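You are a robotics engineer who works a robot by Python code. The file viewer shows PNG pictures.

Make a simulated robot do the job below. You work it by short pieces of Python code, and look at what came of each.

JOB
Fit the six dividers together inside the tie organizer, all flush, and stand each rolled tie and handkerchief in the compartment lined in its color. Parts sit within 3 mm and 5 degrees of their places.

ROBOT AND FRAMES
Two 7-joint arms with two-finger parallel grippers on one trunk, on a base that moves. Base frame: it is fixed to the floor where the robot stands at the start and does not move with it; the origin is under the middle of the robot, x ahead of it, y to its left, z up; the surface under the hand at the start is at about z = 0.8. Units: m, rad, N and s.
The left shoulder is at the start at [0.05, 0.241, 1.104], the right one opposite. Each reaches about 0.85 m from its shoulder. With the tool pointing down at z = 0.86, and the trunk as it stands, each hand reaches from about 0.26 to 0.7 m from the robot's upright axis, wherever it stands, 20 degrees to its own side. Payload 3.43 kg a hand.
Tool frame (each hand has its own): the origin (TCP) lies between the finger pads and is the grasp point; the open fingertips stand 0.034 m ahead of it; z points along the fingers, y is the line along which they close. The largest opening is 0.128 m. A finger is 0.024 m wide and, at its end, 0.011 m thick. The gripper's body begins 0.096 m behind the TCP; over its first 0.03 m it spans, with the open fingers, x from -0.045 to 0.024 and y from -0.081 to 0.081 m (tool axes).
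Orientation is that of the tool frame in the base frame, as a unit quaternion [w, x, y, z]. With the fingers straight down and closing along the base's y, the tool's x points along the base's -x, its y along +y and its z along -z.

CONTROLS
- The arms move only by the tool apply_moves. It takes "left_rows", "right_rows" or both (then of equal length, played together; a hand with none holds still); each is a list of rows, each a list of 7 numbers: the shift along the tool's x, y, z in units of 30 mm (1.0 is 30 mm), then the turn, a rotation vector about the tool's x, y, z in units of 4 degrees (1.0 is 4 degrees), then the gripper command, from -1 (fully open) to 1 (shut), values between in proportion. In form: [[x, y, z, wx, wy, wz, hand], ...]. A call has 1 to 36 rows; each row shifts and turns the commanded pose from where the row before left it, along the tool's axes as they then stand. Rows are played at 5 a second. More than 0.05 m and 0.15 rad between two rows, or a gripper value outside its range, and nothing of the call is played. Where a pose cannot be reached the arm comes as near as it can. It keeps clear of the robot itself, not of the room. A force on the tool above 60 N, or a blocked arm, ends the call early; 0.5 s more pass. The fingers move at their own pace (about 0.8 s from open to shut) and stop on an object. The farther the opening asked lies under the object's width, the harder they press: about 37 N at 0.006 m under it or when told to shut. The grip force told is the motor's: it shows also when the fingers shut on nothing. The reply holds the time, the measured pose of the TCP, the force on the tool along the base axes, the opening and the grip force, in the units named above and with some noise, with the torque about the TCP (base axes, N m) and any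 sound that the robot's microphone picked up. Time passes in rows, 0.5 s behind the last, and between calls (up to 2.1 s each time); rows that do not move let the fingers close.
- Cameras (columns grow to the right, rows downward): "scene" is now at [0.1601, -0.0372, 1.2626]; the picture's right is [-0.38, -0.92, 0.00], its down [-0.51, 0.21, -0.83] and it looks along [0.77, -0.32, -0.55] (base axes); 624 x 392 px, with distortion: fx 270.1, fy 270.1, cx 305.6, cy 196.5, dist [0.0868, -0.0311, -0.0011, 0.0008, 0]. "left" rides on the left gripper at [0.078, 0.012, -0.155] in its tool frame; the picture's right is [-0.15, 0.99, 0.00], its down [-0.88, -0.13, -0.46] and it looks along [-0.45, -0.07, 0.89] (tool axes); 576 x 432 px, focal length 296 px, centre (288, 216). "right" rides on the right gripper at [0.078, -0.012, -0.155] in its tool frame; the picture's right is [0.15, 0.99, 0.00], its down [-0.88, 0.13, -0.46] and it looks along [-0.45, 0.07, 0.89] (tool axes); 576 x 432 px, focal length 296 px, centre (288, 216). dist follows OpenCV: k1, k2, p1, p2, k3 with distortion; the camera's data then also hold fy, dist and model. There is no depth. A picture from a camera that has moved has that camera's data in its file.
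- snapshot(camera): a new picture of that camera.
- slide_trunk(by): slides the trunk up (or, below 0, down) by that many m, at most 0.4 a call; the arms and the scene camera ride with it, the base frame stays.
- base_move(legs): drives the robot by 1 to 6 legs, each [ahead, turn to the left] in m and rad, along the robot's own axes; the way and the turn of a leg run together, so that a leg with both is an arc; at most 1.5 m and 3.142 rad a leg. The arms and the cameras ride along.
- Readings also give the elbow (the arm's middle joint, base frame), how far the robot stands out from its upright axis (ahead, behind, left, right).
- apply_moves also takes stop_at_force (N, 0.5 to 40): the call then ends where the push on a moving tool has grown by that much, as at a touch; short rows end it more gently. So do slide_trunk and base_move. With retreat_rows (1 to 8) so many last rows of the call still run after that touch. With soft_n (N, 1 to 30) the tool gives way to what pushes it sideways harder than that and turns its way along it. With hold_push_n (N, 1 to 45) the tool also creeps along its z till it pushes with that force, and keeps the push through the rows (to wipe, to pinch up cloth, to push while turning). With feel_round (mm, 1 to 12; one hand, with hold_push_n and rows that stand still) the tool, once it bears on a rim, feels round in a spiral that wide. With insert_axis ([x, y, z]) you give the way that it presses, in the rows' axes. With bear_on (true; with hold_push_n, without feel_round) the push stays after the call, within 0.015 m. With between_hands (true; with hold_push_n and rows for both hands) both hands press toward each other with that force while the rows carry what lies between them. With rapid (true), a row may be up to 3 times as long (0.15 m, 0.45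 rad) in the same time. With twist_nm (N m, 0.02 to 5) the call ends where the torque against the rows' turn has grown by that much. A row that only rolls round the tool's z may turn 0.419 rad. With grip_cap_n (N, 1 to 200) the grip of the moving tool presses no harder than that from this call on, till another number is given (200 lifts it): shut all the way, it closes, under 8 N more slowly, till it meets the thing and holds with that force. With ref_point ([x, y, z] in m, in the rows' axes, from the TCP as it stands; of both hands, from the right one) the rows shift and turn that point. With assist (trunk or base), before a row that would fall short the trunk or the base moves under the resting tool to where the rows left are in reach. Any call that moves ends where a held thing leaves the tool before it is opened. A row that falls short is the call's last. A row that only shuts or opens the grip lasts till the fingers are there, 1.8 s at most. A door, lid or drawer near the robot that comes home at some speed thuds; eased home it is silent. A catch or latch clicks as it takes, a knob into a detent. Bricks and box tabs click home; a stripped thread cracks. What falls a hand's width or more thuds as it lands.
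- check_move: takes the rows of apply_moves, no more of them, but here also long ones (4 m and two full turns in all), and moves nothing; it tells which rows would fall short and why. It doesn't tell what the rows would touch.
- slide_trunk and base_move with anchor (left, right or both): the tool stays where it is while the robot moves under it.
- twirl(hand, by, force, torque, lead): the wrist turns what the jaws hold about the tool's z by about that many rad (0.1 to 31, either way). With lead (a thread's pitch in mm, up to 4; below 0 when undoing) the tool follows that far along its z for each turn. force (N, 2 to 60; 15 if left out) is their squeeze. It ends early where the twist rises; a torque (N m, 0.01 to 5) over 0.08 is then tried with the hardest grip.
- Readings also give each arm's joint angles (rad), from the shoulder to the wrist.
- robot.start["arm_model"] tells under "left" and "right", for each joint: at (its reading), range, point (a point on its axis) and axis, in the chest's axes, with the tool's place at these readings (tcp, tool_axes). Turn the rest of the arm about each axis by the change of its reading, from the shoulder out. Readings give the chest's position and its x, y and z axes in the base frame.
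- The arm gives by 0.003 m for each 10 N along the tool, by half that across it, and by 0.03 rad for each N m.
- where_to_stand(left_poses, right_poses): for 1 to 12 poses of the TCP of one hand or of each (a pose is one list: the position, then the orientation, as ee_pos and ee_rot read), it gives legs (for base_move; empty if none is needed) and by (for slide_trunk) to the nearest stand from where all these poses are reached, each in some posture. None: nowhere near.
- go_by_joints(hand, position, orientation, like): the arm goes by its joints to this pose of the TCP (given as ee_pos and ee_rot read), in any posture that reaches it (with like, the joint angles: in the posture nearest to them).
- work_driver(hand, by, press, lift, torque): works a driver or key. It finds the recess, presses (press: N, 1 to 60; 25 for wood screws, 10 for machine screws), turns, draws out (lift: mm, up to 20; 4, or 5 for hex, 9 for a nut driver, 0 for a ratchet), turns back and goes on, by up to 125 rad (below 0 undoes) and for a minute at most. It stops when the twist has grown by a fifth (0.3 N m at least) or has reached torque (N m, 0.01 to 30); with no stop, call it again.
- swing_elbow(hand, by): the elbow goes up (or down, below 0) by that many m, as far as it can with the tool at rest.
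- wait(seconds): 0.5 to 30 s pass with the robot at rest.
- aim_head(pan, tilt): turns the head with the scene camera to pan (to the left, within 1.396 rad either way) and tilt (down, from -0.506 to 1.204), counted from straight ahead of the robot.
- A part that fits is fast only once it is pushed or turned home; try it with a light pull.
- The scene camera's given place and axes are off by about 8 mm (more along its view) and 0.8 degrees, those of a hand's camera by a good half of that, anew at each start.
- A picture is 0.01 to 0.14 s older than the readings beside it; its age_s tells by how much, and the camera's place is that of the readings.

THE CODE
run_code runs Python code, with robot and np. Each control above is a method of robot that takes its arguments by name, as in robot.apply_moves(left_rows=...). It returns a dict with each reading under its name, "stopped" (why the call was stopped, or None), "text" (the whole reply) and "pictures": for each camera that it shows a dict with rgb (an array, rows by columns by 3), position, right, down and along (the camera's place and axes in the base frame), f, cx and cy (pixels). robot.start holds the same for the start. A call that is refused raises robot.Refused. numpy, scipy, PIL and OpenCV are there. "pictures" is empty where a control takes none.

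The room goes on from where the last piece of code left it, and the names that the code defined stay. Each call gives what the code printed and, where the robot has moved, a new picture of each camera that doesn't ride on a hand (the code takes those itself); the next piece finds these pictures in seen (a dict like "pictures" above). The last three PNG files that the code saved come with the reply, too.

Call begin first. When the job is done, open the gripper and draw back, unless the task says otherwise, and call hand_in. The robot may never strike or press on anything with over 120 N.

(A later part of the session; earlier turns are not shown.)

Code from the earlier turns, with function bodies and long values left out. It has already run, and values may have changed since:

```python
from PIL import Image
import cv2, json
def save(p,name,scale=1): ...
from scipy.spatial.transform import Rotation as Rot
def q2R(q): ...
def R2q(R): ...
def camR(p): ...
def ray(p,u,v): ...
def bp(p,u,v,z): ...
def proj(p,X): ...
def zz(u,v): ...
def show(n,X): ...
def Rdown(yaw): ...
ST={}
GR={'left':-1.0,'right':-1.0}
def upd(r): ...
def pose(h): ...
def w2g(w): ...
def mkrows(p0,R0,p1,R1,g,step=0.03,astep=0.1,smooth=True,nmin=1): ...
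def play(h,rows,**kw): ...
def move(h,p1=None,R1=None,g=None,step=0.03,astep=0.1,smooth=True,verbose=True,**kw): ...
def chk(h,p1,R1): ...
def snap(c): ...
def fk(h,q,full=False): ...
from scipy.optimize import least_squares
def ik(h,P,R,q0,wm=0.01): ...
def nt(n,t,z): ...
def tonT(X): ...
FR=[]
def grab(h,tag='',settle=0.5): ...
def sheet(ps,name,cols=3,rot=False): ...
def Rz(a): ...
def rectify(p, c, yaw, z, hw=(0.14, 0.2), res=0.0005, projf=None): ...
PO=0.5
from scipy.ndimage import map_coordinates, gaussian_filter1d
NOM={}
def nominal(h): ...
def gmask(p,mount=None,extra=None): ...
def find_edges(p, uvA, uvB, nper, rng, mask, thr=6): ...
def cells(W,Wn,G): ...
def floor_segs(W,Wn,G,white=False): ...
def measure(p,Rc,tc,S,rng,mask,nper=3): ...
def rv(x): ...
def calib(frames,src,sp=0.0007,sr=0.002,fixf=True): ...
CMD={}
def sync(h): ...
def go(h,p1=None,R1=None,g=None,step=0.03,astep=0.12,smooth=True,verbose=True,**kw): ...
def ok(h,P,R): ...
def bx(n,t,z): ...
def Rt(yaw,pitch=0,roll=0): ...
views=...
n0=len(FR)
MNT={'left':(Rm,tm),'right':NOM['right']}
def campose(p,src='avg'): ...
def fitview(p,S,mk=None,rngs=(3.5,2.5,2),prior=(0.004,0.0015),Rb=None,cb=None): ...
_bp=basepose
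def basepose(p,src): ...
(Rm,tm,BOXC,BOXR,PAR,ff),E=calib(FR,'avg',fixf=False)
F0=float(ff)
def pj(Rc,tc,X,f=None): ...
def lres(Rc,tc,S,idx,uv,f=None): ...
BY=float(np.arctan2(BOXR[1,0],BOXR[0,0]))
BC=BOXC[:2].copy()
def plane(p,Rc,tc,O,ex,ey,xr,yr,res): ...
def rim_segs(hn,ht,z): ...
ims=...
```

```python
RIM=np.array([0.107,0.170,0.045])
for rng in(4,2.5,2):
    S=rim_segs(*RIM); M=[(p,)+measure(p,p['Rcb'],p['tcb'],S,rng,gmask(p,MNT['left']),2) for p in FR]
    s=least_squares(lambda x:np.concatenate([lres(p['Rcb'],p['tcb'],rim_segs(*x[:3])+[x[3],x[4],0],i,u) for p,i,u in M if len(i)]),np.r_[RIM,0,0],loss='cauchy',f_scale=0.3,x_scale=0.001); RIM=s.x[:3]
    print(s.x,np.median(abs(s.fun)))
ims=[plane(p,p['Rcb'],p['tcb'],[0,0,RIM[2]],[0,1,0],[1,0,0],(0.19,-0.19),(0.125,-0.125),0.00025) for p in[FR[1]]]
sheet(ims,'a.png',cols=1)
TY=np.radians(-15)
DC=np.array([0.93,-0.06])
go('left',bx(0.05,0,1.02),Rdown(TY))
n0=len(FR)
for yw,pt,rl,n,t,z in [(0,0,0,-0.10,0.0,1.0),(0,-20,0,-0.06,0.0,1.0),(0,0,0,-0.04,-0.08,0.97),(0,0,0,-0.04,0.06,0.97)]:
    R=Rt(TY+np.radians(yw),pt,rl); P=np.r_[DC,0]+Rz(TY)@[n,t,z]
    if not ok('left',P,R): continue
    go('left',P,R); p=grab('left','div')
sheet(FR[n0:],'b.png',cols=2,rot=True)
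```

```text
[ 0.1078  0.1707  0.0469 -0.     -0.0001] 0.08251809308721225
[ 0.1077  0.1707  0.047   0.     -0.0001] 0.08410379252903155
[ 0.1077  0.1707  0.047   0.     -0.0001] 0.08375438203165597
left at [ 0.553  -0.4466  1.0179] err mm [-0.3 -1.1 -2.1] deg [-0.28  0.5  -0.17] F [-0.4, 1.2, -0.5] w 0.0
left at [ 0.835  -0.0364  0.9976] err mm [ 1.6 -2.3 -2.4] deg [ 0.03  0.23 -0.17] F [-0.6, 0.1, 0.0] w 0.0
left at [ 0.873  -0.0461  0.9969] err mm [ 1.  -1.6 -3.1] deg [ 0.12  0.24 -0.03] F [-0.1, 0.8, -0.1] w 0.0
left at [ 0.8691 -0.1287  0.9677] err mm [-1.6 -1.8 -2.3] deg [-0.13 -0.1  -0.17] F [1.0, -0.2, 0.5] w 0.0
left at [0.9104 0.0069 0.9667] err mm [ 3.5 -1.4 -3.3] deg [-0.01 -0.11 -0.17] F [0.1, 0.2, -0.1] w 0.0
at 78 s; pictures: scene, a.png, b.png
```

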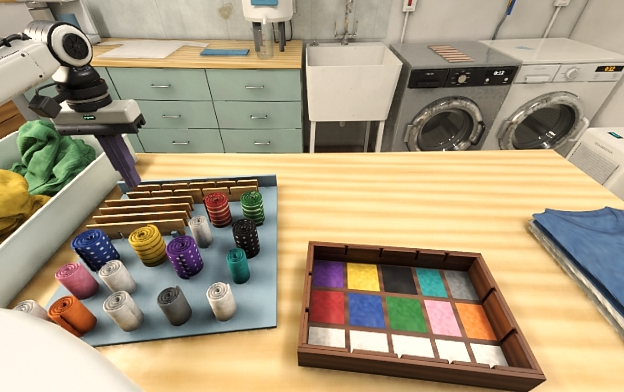

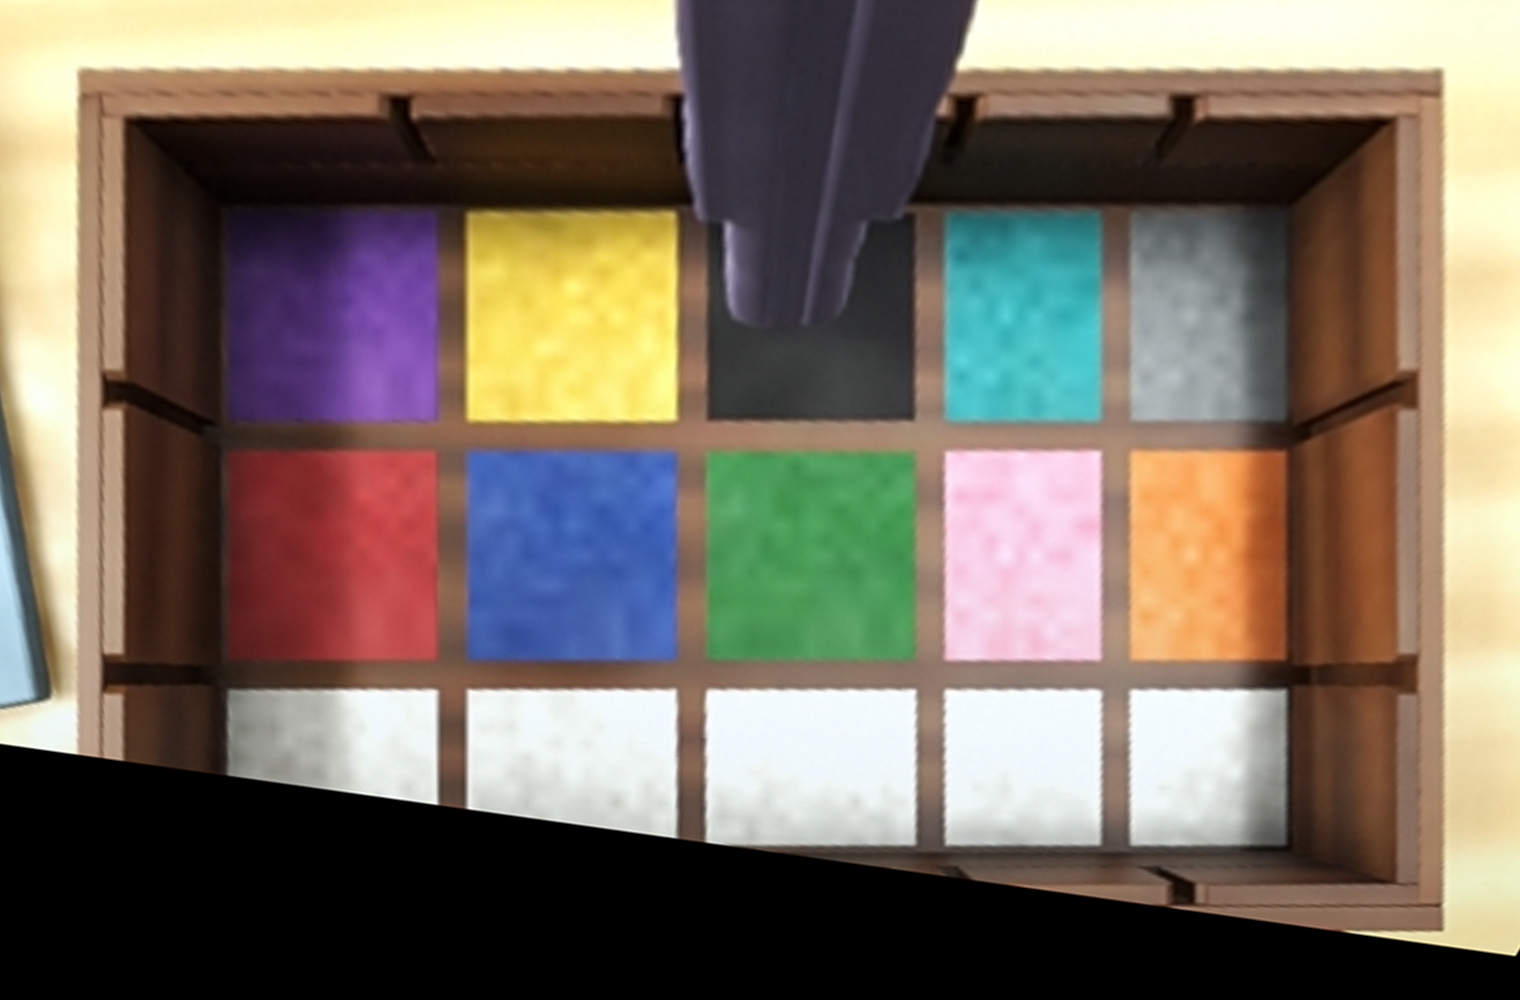

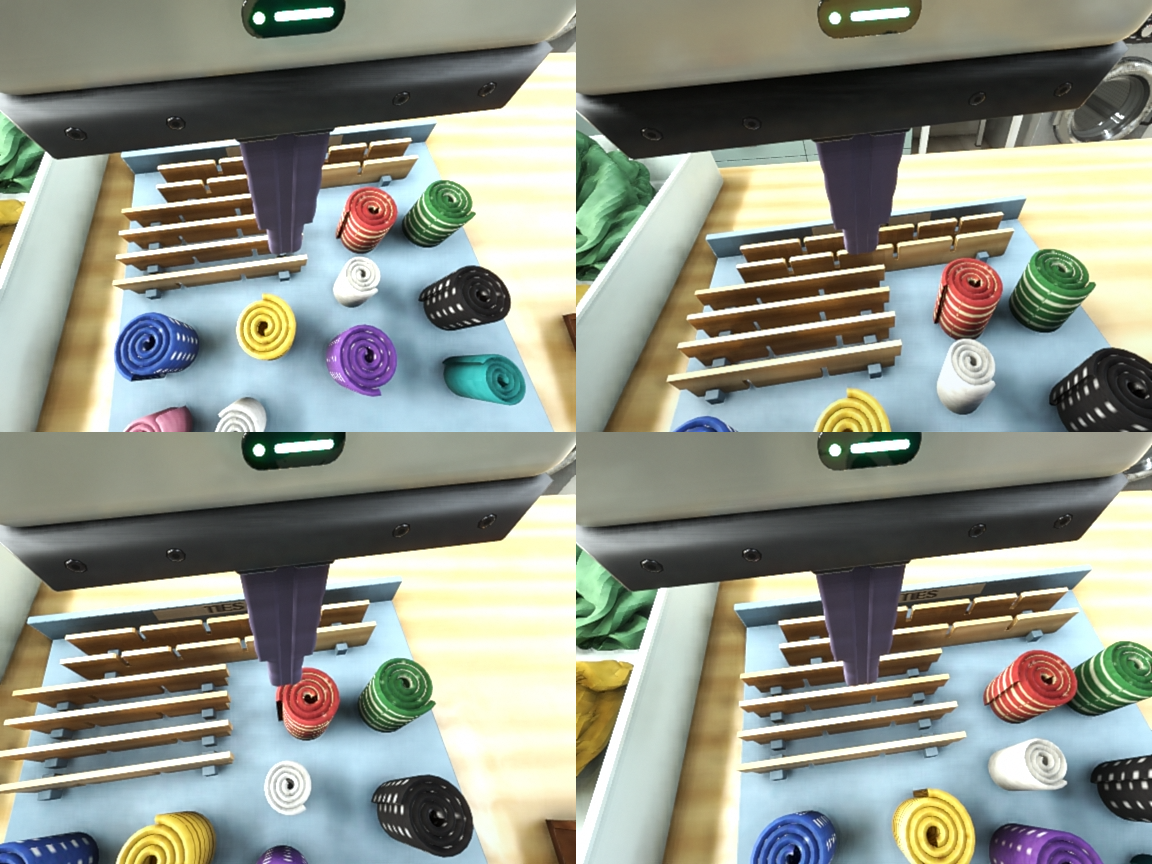

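```python
def topview(p,z,O=DC,yaw=None,nr=(0.09,-0.14),tr=(0.22,-0.2),res=0.0005,src='avg'):
    yaw=TY if yaw is None else yaw
    Rc,tc=campose(p,src); R=Rz(yaw)
    return plane(p,Rc,tc,np.r_[O[:2],z],R[:,1],R[:,0],tr,nr,res)
DV=FR[n0:]
sheet([topview(p,0.854) for p in DV],'a.png',cols=2)
```

```text
at 78 s; pictures: a.png
```

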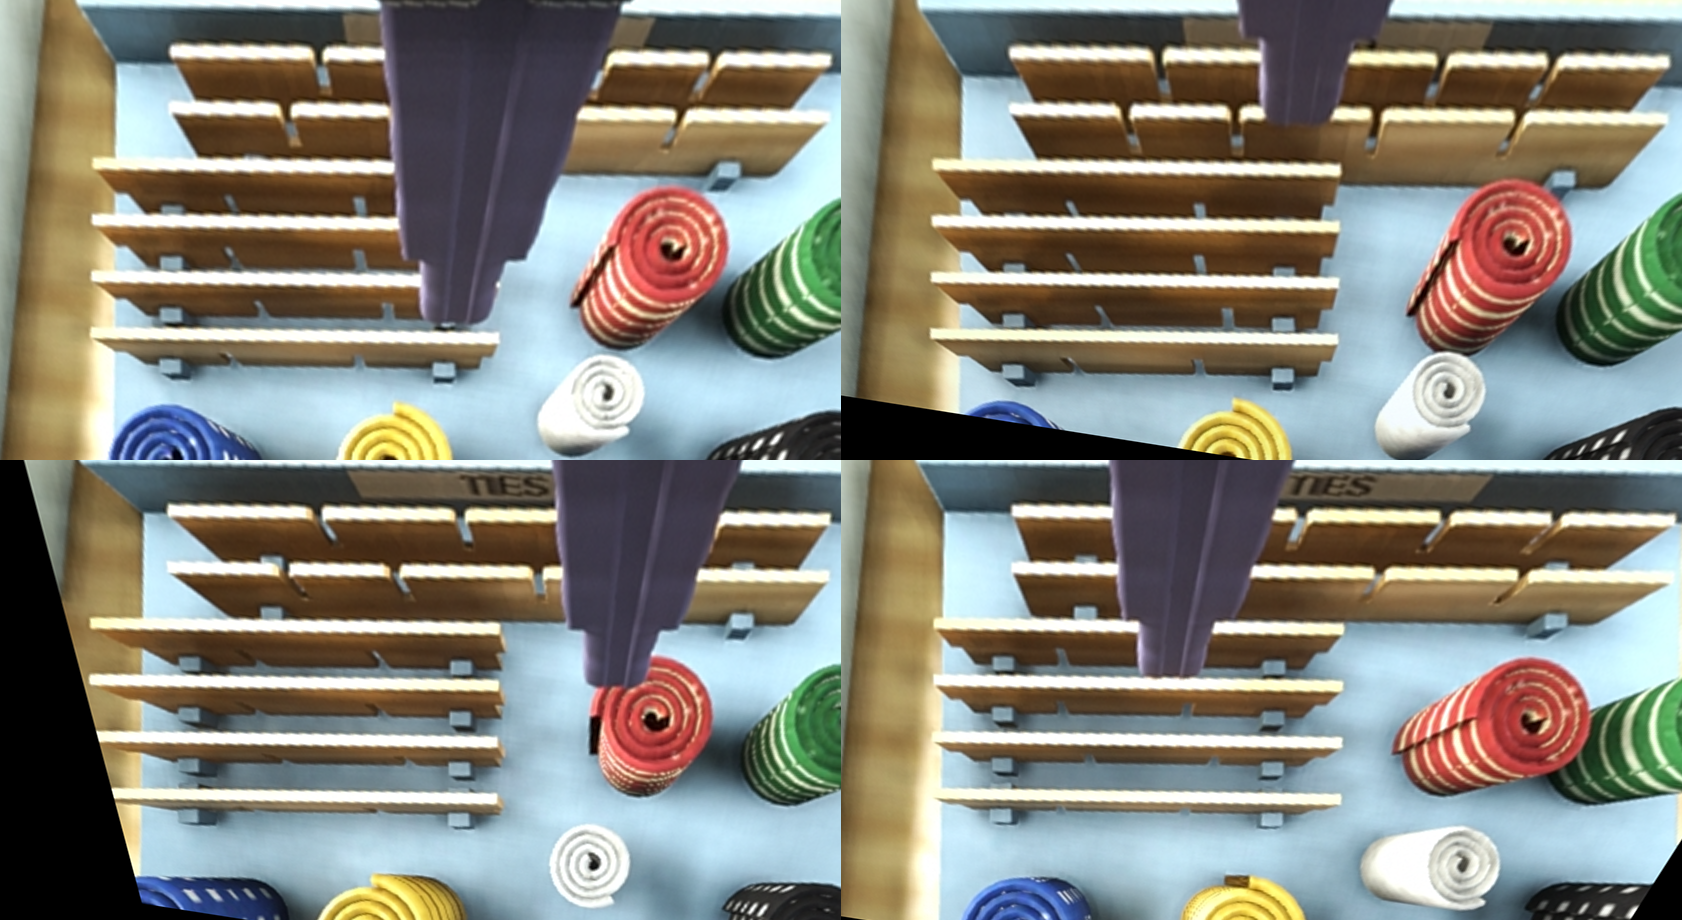

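```python
def tr(n,t,z): return np.r_[DC,0]+Rz(TY)@[n,t,z]
n1=len(FR)
for yw,pt,rl,n,t,z in [(90,0,0,-0.02,0.07,0.95),(90,0,0,0.05,-0.02,0.94),(0,-25,0,-0.10,0.0,0.94),(-90,0,0,0.05,0.0,0.95)]:
    R=Rt(TY+np.radians(yw),pt,rl); P=tr(n,t,z)
    if not ok('left',P,R): continue
    go('left',P,R); p=grab('left','div'); print(ST['left_joint angles'])
DV=DV+FR[n1:]
sheet(FR[n1:],'b.png',cols=2,rot=True)
sheet([topview(p,0.854) for p in FR[n1:]],'a.png',cols=2)
```

```text
left at [0.9299 0.0095 0.9486] err mm [ 1.1 -3.3 -1.4] deg [ 0.18  0.14 -0.11] F [0.7, -0.5, -0.5] w 0.0
[1.99, 1.604, -1.871, 1.286, 1.524, -1.684, 1.958]
left at [ 0.9747 -0.0957  0.9373] err mm [ 1.6 -3.4 -2.7] deg [ 0.11  0.23 -0.37] F [-0.6, 0.9, 0.0] w 0.0
[1.803, 1.223, -1.878, 0.911, 1.686, -1.555, 1.951]
left at [ 0.8333 -0.0364  0.9386] err mm [-0.1 -2.3 -1.4] deg [ 0.05  0.06 -0.06] F [0.2, 0.0, -0.1] w 0.0
[1.932, 1.99, -1.817, 2.171, 1.162, -1.452, 0.899]
left at [ 0.9801 -0.075   0.9479] err mm [ 1.8 -2.1 -2.1] deg [-0.37  0.29 -0.11] F [-0.3, 0.1, -0.3] w 0.0
[1.777, 1.258, -1.799, 0.887, 1.646, -1.585, -1.239]
at 92 s; pictures: scene, b.png, a.png
```

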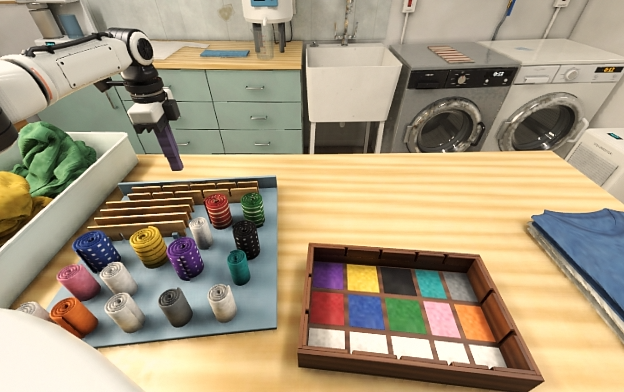

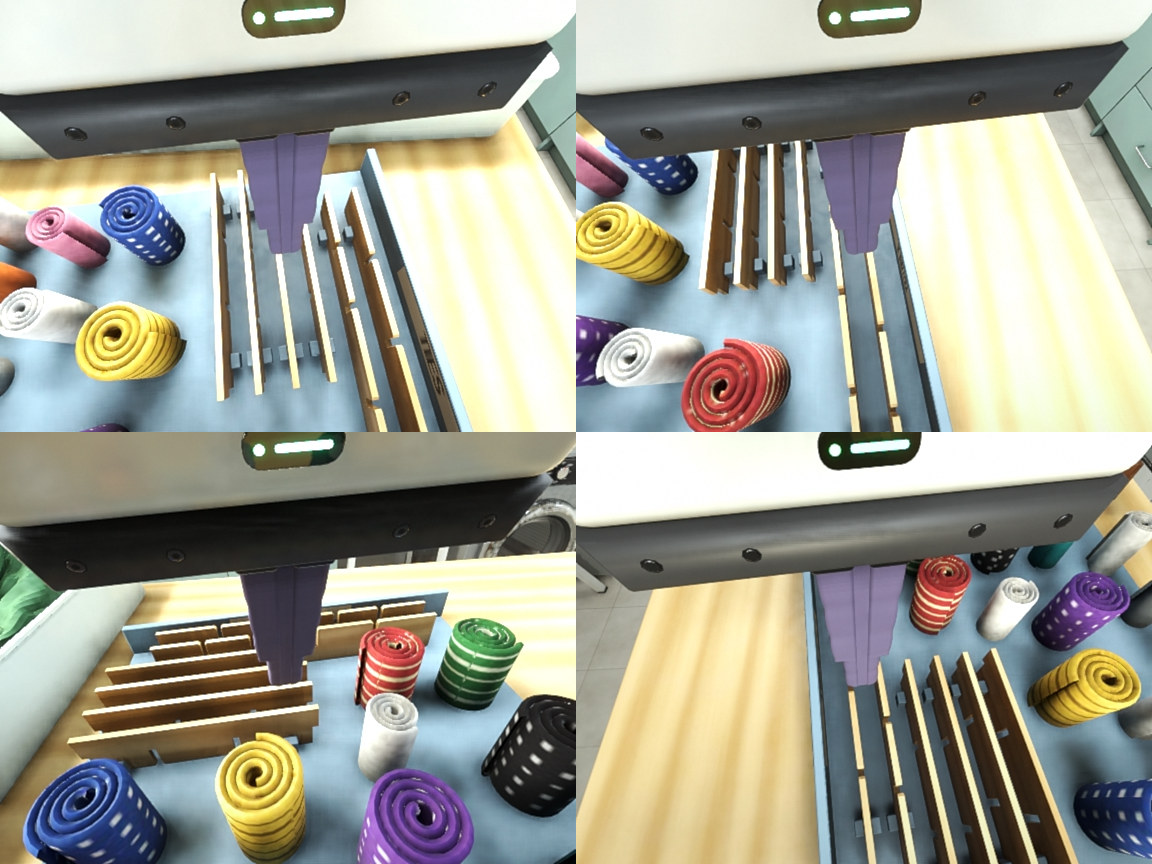

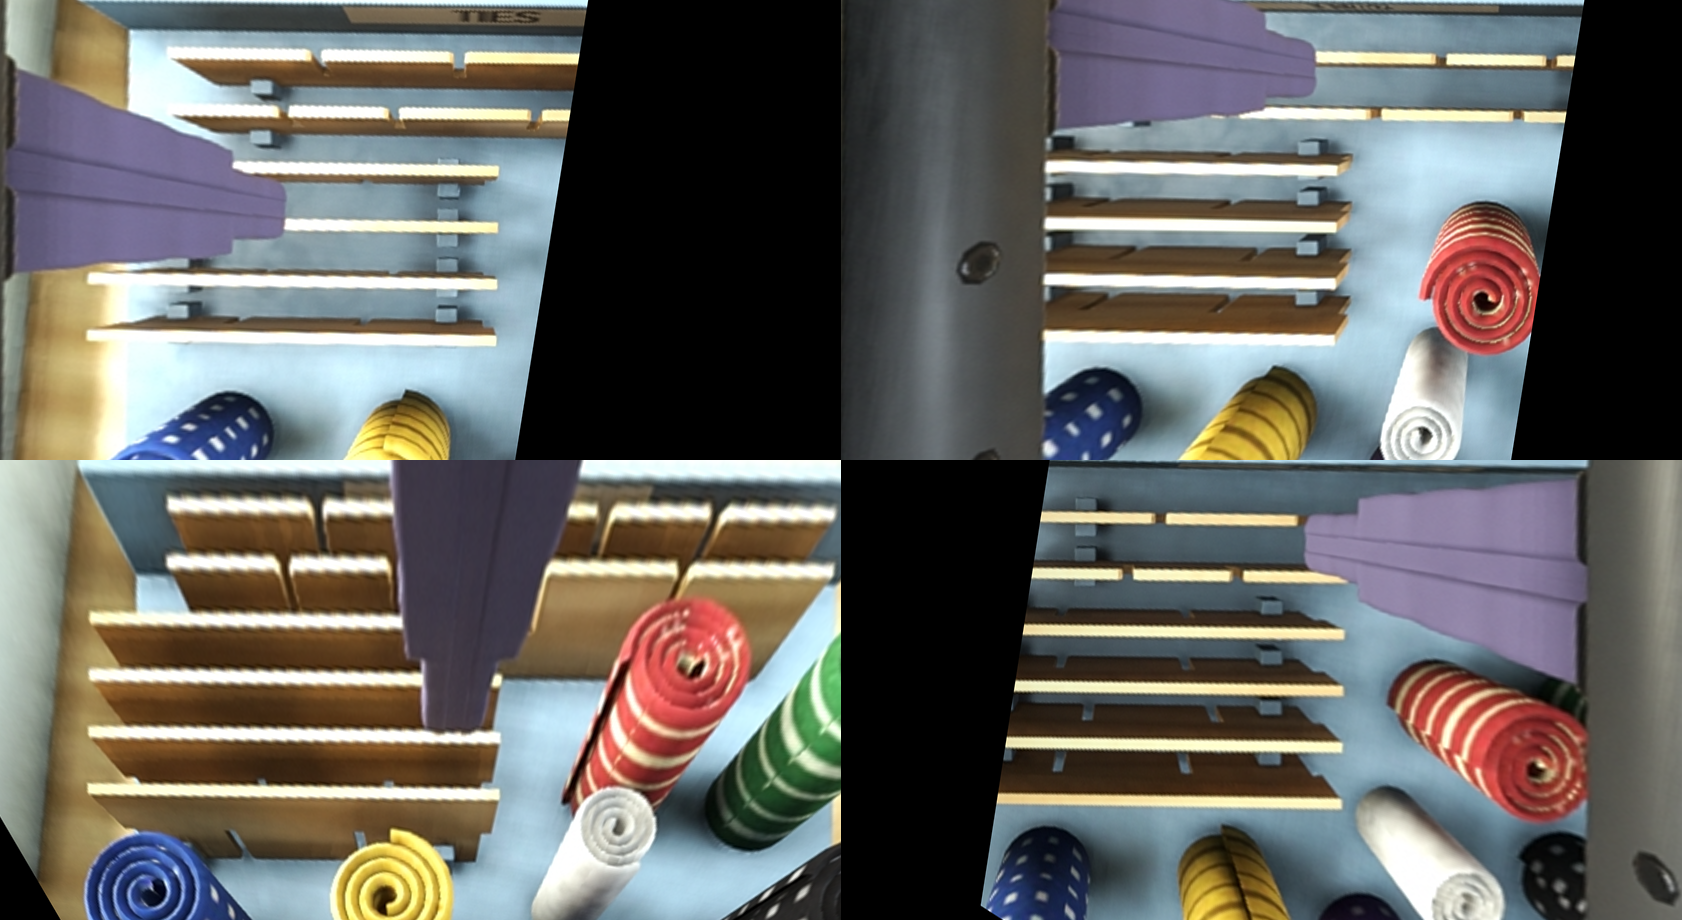

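```python
DIV0={'L1':(0.0623,-0.0295),'L2':(0.034,-0.0295),'S1':(0.0055,0.0725),'S2':(-0.0227,0.0725),'S3':(-0.051,0.0725),'S4':(-0.079,0.0725)}
names=list(DIV0)
def divsegs(x):
    # x: z, thickness, Llong, Lshort, then (n,t,yaw) each
    S=[]
    for i,k in enumerate(names):
        n,t,a=x[4+3*i:7+3*i]; c=tr(n,t,x[0]); R=Rz(TY+a); L=x[2] if k[0]=='L' else x[3]; th=x[1]/2
        for s in(1,-1):
            for u in np.arange(-0.48,0.47,0.12):
                S.append([c+R@[s*th,u*L,0],c+R@[s*th,(u+.12)*L,0]])
            S.append([c+R@[-th*.7,s*L/2,0],c+R@[th*.7,s*L/2,0]])
    return np.array(S)
x=np.r_[0.854,0.0055,0.329,0.204,np.array([list(DIV0[k])+[-0.02] for k in names]).ravel()]
ev=np.zeros((len(DV),3))
for rng in(2.5,2,1.5):
    S=divsegs(x); M=[]
    for p,e in zip(DV,ev):
        Rc,tc=campose(p); M.append((Rc,tc)+measure(p,Rc,tc+e,S,rng,gmask(p,MNT['left']),1))
    def f(y):
        S=divsegs(y[:22]); E=y[22:].reshape(-1,3)
        return np.concatenate([lres(Rc,tc+e,S,i,u)/0.3 for (Rc,tc,i,u),e in zip(M,E)]+[y[22:]/0.0003])
    s=least_squares(f,np.r_[x,ev.ravel()],loss='cauchy',f_scale=1.5,x_scale=0.001); x=s.x[:22]; ev=s.x[22:].reshape(-1,3)
    print(x[:4],np.median(abs(s.fun))*.3)
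print(ev*1e3)
DIV={k:(tr(x[4+3*i],x[5+3*i],x[0]),TY+x[6+3*i]) for i,k in enumerate(names)}
for i,k in enumerate(names): print(k,x[4+3*i:6+3*i],DIV[k][0],np.degrees(DIV[k][1]).round(2))
ims=[]
for k in ['S1','S2','S3','S4']:
    c,a=DIV[k]; row=[]
    for p in [DV[1],DV[7]]:
        Rc,tc=campose(p); sg=np.sign((tc-c)@Rz(a)[:,0])
        ims.append(plane(p,Rc,tc,c+sg*0.0025*Rz(a)[:,0],Rz(a)[:,1],[0,0,1],(0.12,-0.12),(0.008,-0.058),0.0003))
sheet(ims,'a.png',cols=2)
```

```text
[0.8571 0.0056 0.3274 0.2021] 0.1214962570440643
[0.8571 0.0056 0.3273 0.2022] 0.1285036458343809
[0.8571 0.0056 0.3273 0.2022] 0.12816577749938607
[[ 0.0787  0.1076 -0.0178]
 [ 0.2634 -0.7046  0.7877]
 [-0.2389  0.3546 -0.3605]
 [-0.0135  0.0144 -0.6465]
 [-0.6575 -0.6957  0.0483]
 [-1.7355 -0.562   0.3009]
 [ 0.1372  0.1268 -0.5813]
 [ 0.1312  0.218   0.3409]]
L1 [ 0.0598 -0.0295] [ 0.9801 -0.104   0.8571] -15.87
L2 [ 0.0318 -0.029 ] [ 0.9532 -0.0963  0.8571] -15.84
S1 [0.0053 0.0713] [0.9536 0.0075 0.8571] -15.82
S2 [-0.0226  0.0717] [0.9267 0.0151 0.8571] -15.84
S3 [-0.0506  0.0721] [0.8998 0.0227 0.8571] -15.84
S4 [-0.0786  0.0725] [0.8729 0.0303 0.8571] -15.84
at 92 s; pictures: a.png
```

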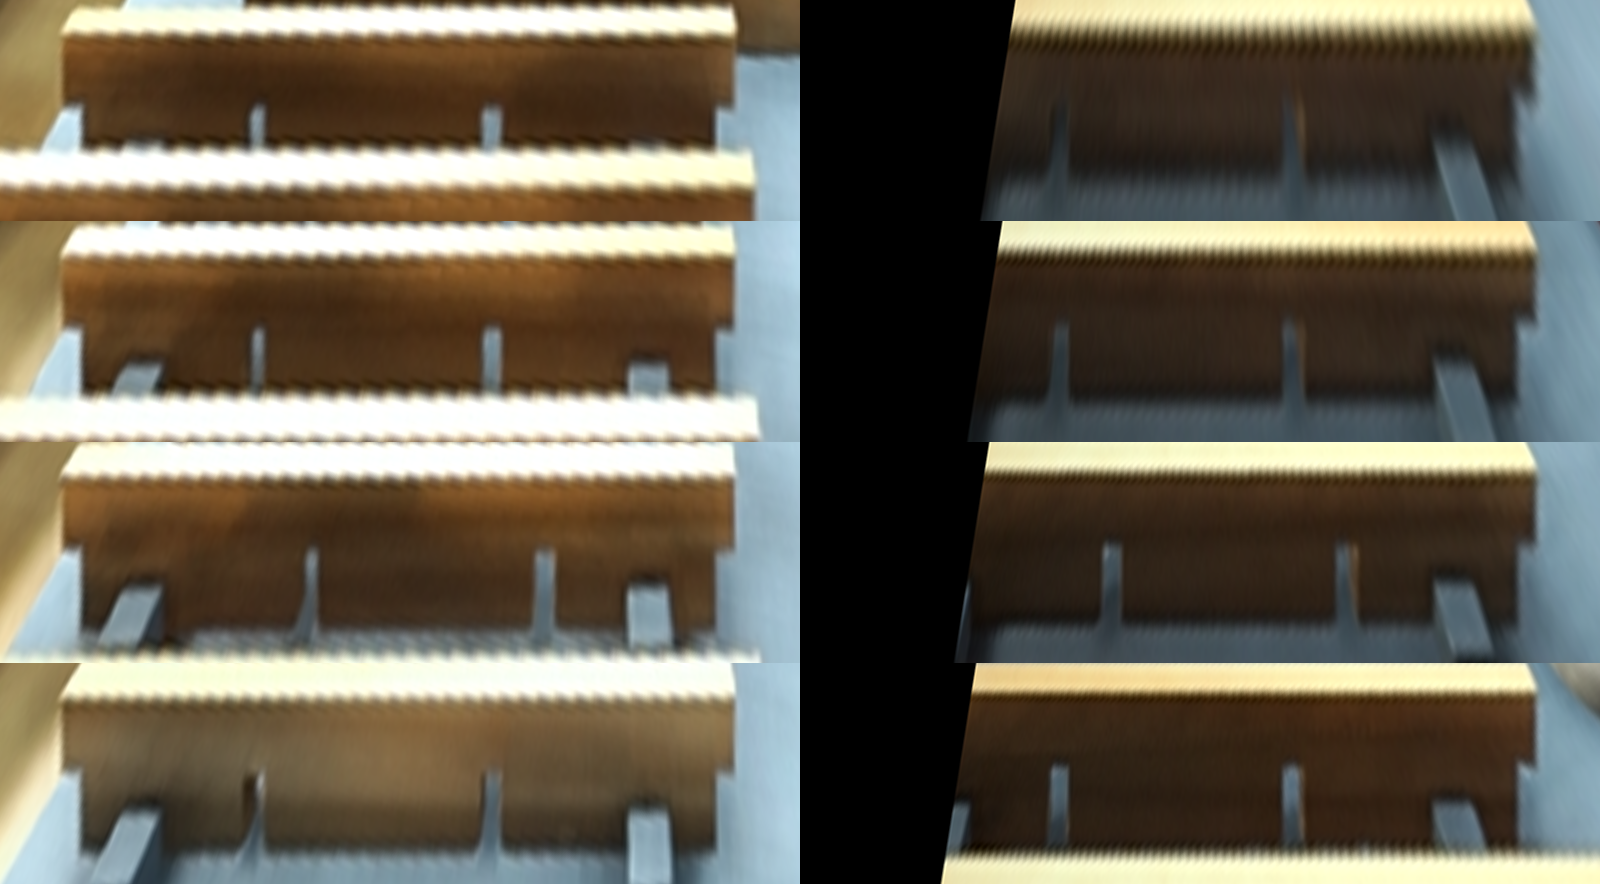

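```python
from PIL import ImageDraw
def gridimg(im,xr,yr,res,stepv):
    I=Image.fromarray(im); d=ImageDraw.Draw(I)
    for v in np.arange(np.ceil(min(xr)/stepv),np.floor(max(xr)/stepv)+1)*stepv:
        u=abs(v-xr[0])/res; d.line([(u,0),(u,I.height)],fill=(255,0,0) if abs(v)<1e-9 else (0,255,0),width=1); d.text((u+2,2),'%.0f'%(v*1e3),fill=(255,0,0))
    for v in np.arange(np.ceil(min(yr)/stepv),np.floor(max(yr)/stepv)+1)*stepv:
        u=abs(v-yr[0])/res; d.line([(0,u),(I.width,u)],fill=(255,0,0) if abs(v)<1e-9 else (0,255,0),width=1); d.text((2,u+2),'%.0f'%(v*1e3),fill=(255,0,0))
    return np.array(I)
Rm,tm=MNT['left']
ims=[gridimg(plane(p,Rm,tm,[0.012,0,0],[0,1,0],[0,0,1],(-0.035,0.035),(-0.07,0.045),0.00012),(-0.035,0.035),(-0.07,0.045),0.00012,0.01) for p in [FR[3],FR[4],DV[5]]]
sheet(ims,'a.png')
```

```text
at 92 s; pictures: a.png
```

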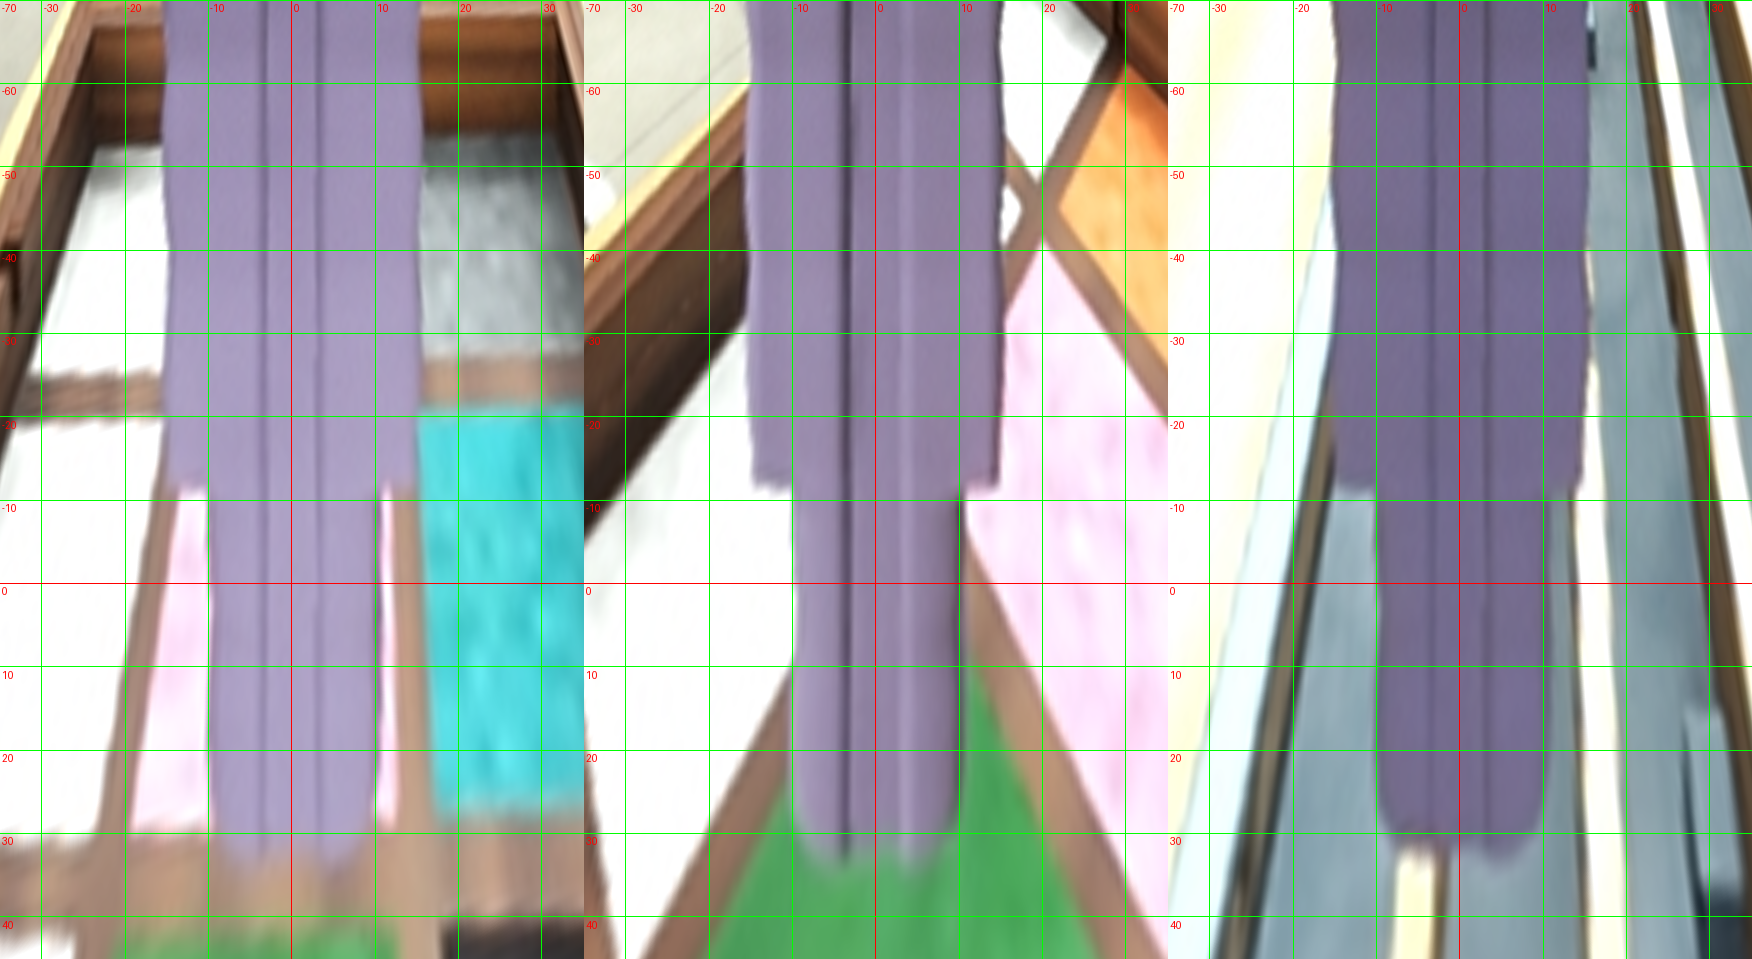

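```python
def look(h='left',tag='',settle=0.5):
    p=grab(h,tag,settle); CMD[h]=basepose(p,'avg'); return p
def tooltop(p,zt,xr=(-0.06,0.12),yr=(-0.04,0.04),res=0.0002):
    Rm,tm=MNT[p['h']]
    return plane(p,Rm,tm,[0,0,zt],[1,0,0],[0,1,0],xr,yr,res)
def ridge(p,zt,xs,y0=0.0,hw=0.006,dx=0.004):
    # centre and width of the bright top face, in tool y, at each tool x
    out=[]; res=0.00005
    for x0 in xs:
        im=tooltop(p,zt,(x0-dx/2,x0+dx/2),(y0-hw,y0+hw),res).astype(float)
        pr=(im[...,0]*0.7+im[...,1]*0.3).mean(1); g=gaussian_filter1d(pr,5,order=1); ys=y0-hw+np.arange(len(pr))*res
        best=None
        for i in range(len(g)):
            j0,j1=i+int(0.004/res),min(len(g),i+int(0.0068/res))
            if j0>=j1: break
            j=j0+np.argmin(g[j0:j1]); sc=min(g[i],-g[j])+0.2*(g[i]-g[j])
            if best is None or sc>best[0]: best=(sc,i,j)
        sc,i,j=best
        def cen(k,s):
            a=np.arange(max(0,k-16),min(len(g),k+17)); w=np.clip(s*g[a]-0.5*s*g[k],0,None); return (w@ys[a])/max(w.sum(),1e-9)
        a,b=cen(i,1),cen(j,-1); out.append((x0,(a+b)/2,b-a,sc))
    return np.array(out)
def linefit(o):
    s=least_squares(lambda x:(x[0]+x[1]*o[:,0]-o[:,1])/0.0001,[np.median(o[:,1]),0],loss='cauchy',x_scale=[1e-4,1e-3]); return s.x,np.median(abs(s.fun))*0.1
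c,a=DIV['L1']
look()
go('left',c+[0,0,0.048],Rdown(a-np.pi/2),g=w2g(0.019),step=0.02)
p=look(); print(CMD['left'][0])
zt=CMD['left'][0][2]-c[2]
o=ridge(p,zt,np.arange(0.028,0.084,0.005)); print(o*1e3); print(linefit(o))
Image.fromarray(gridimg(tooltop(p,zt,res=0.00012),(-0.06,0.12),(-0.04,0.04),0.00012,0.01)).save('a.png')
```

```text
left at [ 0.9792 -0.1033  0.9047] err mm [-0.9  0.7 -0.4] deg [-0.09 -0.07  0.02] F [-0.1, -0.3, -0.1] w 0.0188
[ 0.9797 -0.1034  0.9054]
[[   28.         1.0489     5.0436  8246.9987]
 [   33.         1.0454     5.0917  8283.5106]
 [   38.         1.0284     5.1438  9030.9539]
 [   43.         1.041      5.2289  9537.8757]
 [   48.         1.0097     5.2322  9647.8267]
 [   53.         1.0106     5.305   9856.2824]
 [   58.         0.9836     5.294   9774.7268]
 [   63.         0.9778     5.3174 10028.4249]
 [   68.         0.9634     5.3296 10124.7911]
 [   73.         0.9556     5.3156 10236.6695]
 [   78.         0.9338     5.3572 10468.9418]
 [   83.         0.9257     5.3443 10629.2357]]
(array([ 0.0011, -0.0024]), np.float64(0.003711343938432794))
at 94 s; pictures: scene, a.png
```

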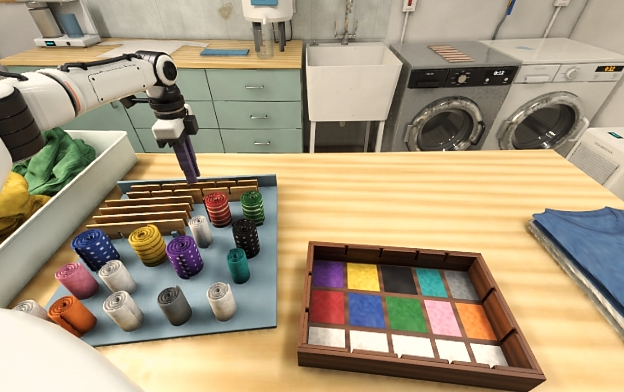

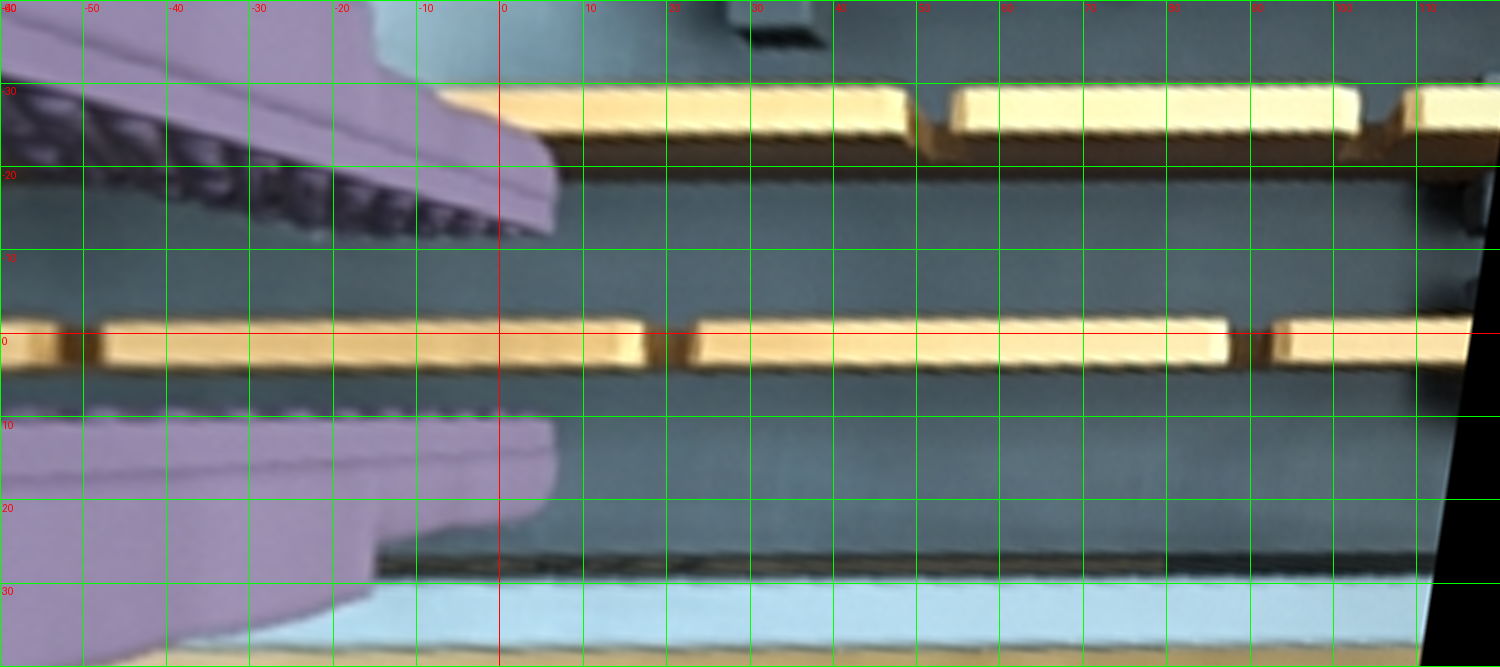

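```python
def rel(h,d=(0,0,0),w=(0,0,0),**kw):
    P,R=CMD[h]; return go(h,P+R@np.array(d,float),R@rv(np.array(w,float)),**kw)
def grip(h,g,n=1,**kw):
    GR[h]=g; r=play(h,[[0,0,0,0,0,0,g]]*n,**kw); print('grip w',ST[h+'_grip_width'],'F',ST[h+'_grip_force'],ST[h+'_contact_force'],ST[h+'_torque']); return r
rel('left',(0,0.0011,0.042),(0,0,-0.0024),step=0.005,stop_at_force=6)
p=look(); zt=CMD['left'][0][2]-c[2]; print(zt)
o=ridge(p,zt,np.arange(0.028,0.084,0.005)); lf,_=linefit(o); print(lf)
Image.fromarray(gridimg(tooltop(p,zt,res=0.00012),(-0.06,0.12),(-0.04,0.04),0.00012,0.01)).save('a.png')
```

```text
left at [ 0.9803 -0.1041  0.8633] err mm [-0.5 -0.3 -0.1] deg [-0.05 -0.03 -0.09] F [-0.1, -0.3, 1.1] w 0.0188
0.0059547790664312705
[ 0.0006 -0.0025]
at 97 s; pictures: scene, a.png
```

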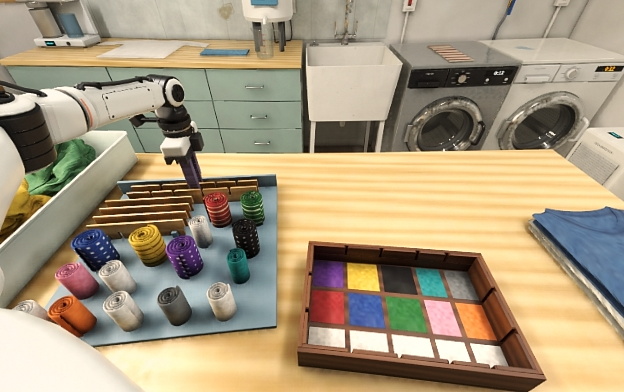

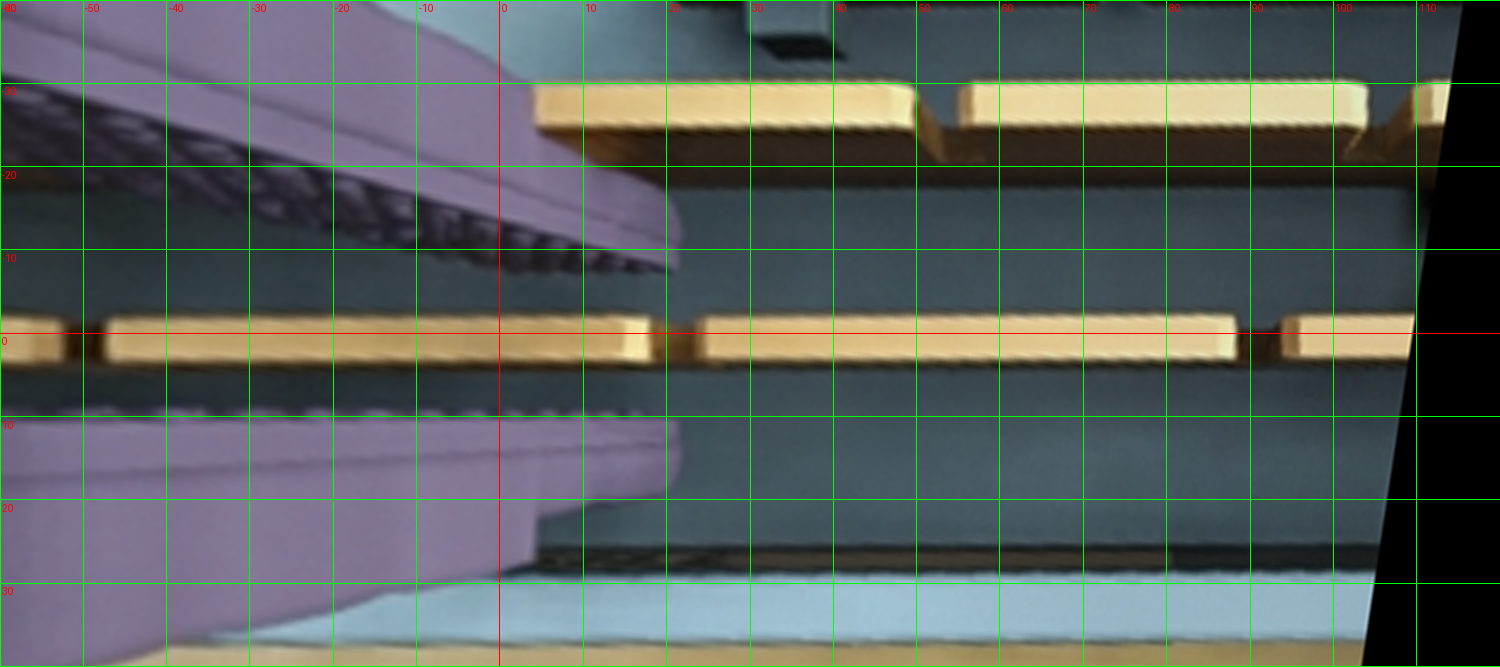

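```python
rel('left',(0,0.0006,0),(0,0,-0.0015))
p=look(); print(linefit(ridge(p,zt,np.arange(0.028,0.084,0.005))))
grip('left',1.0,2)
p=look(); print(linefit(ridge(p,zt,np.arange(0.028,0.084,0.005))),ST['left_contact_force'])
r=rel('left',(0,0,-0.025),step=0.004,stop_at_force=12)
p=look(); print(linefit(ridge(p,zt,np.arange(0.028,0.084,0.005))),ST['left_contact_force'],ST['left_torque'])
Image.fromarray(gridimg(tooltop(p,zt,res=0.00012),(-0.06,0.12),(-0.04,0.04),0.00012,0.01)).save('a.png')
```

```text
left at [ 0.9817 -0.1047  0.863 ] err mm [ 0.8 -0.6 -0.1] deg [-0.09 -0.01  0.05] F [0.7, -0.4, -0.3] w 0.0188
(array([-0.0003, -0.0026]), np.float64(0.004932018338339256))
grip w 0.004 F 37.0 [-0.5, -0.5, 0.0] [0.02, -0.02, -0.04]
(array([-0.0001,  0.0023]), np.float64(0.0043067258147751804)) [-0.6, -0.6, 0.6]
left at [ 0.9808 -0.1052  0.8874] err mm [-0.6 -0.4 -0.6] deg [ 0.15  0.09 -0.02] F [-0.1, 0.4, -0.4] w 0.004
(array([-0.0001,  0.0013]), np.float64(0.004482986667461744)) [-0.4, -0.6, -0.6] [0.02, 0.03, 0.02]
at 102 s; pictures: scene, a.png
```

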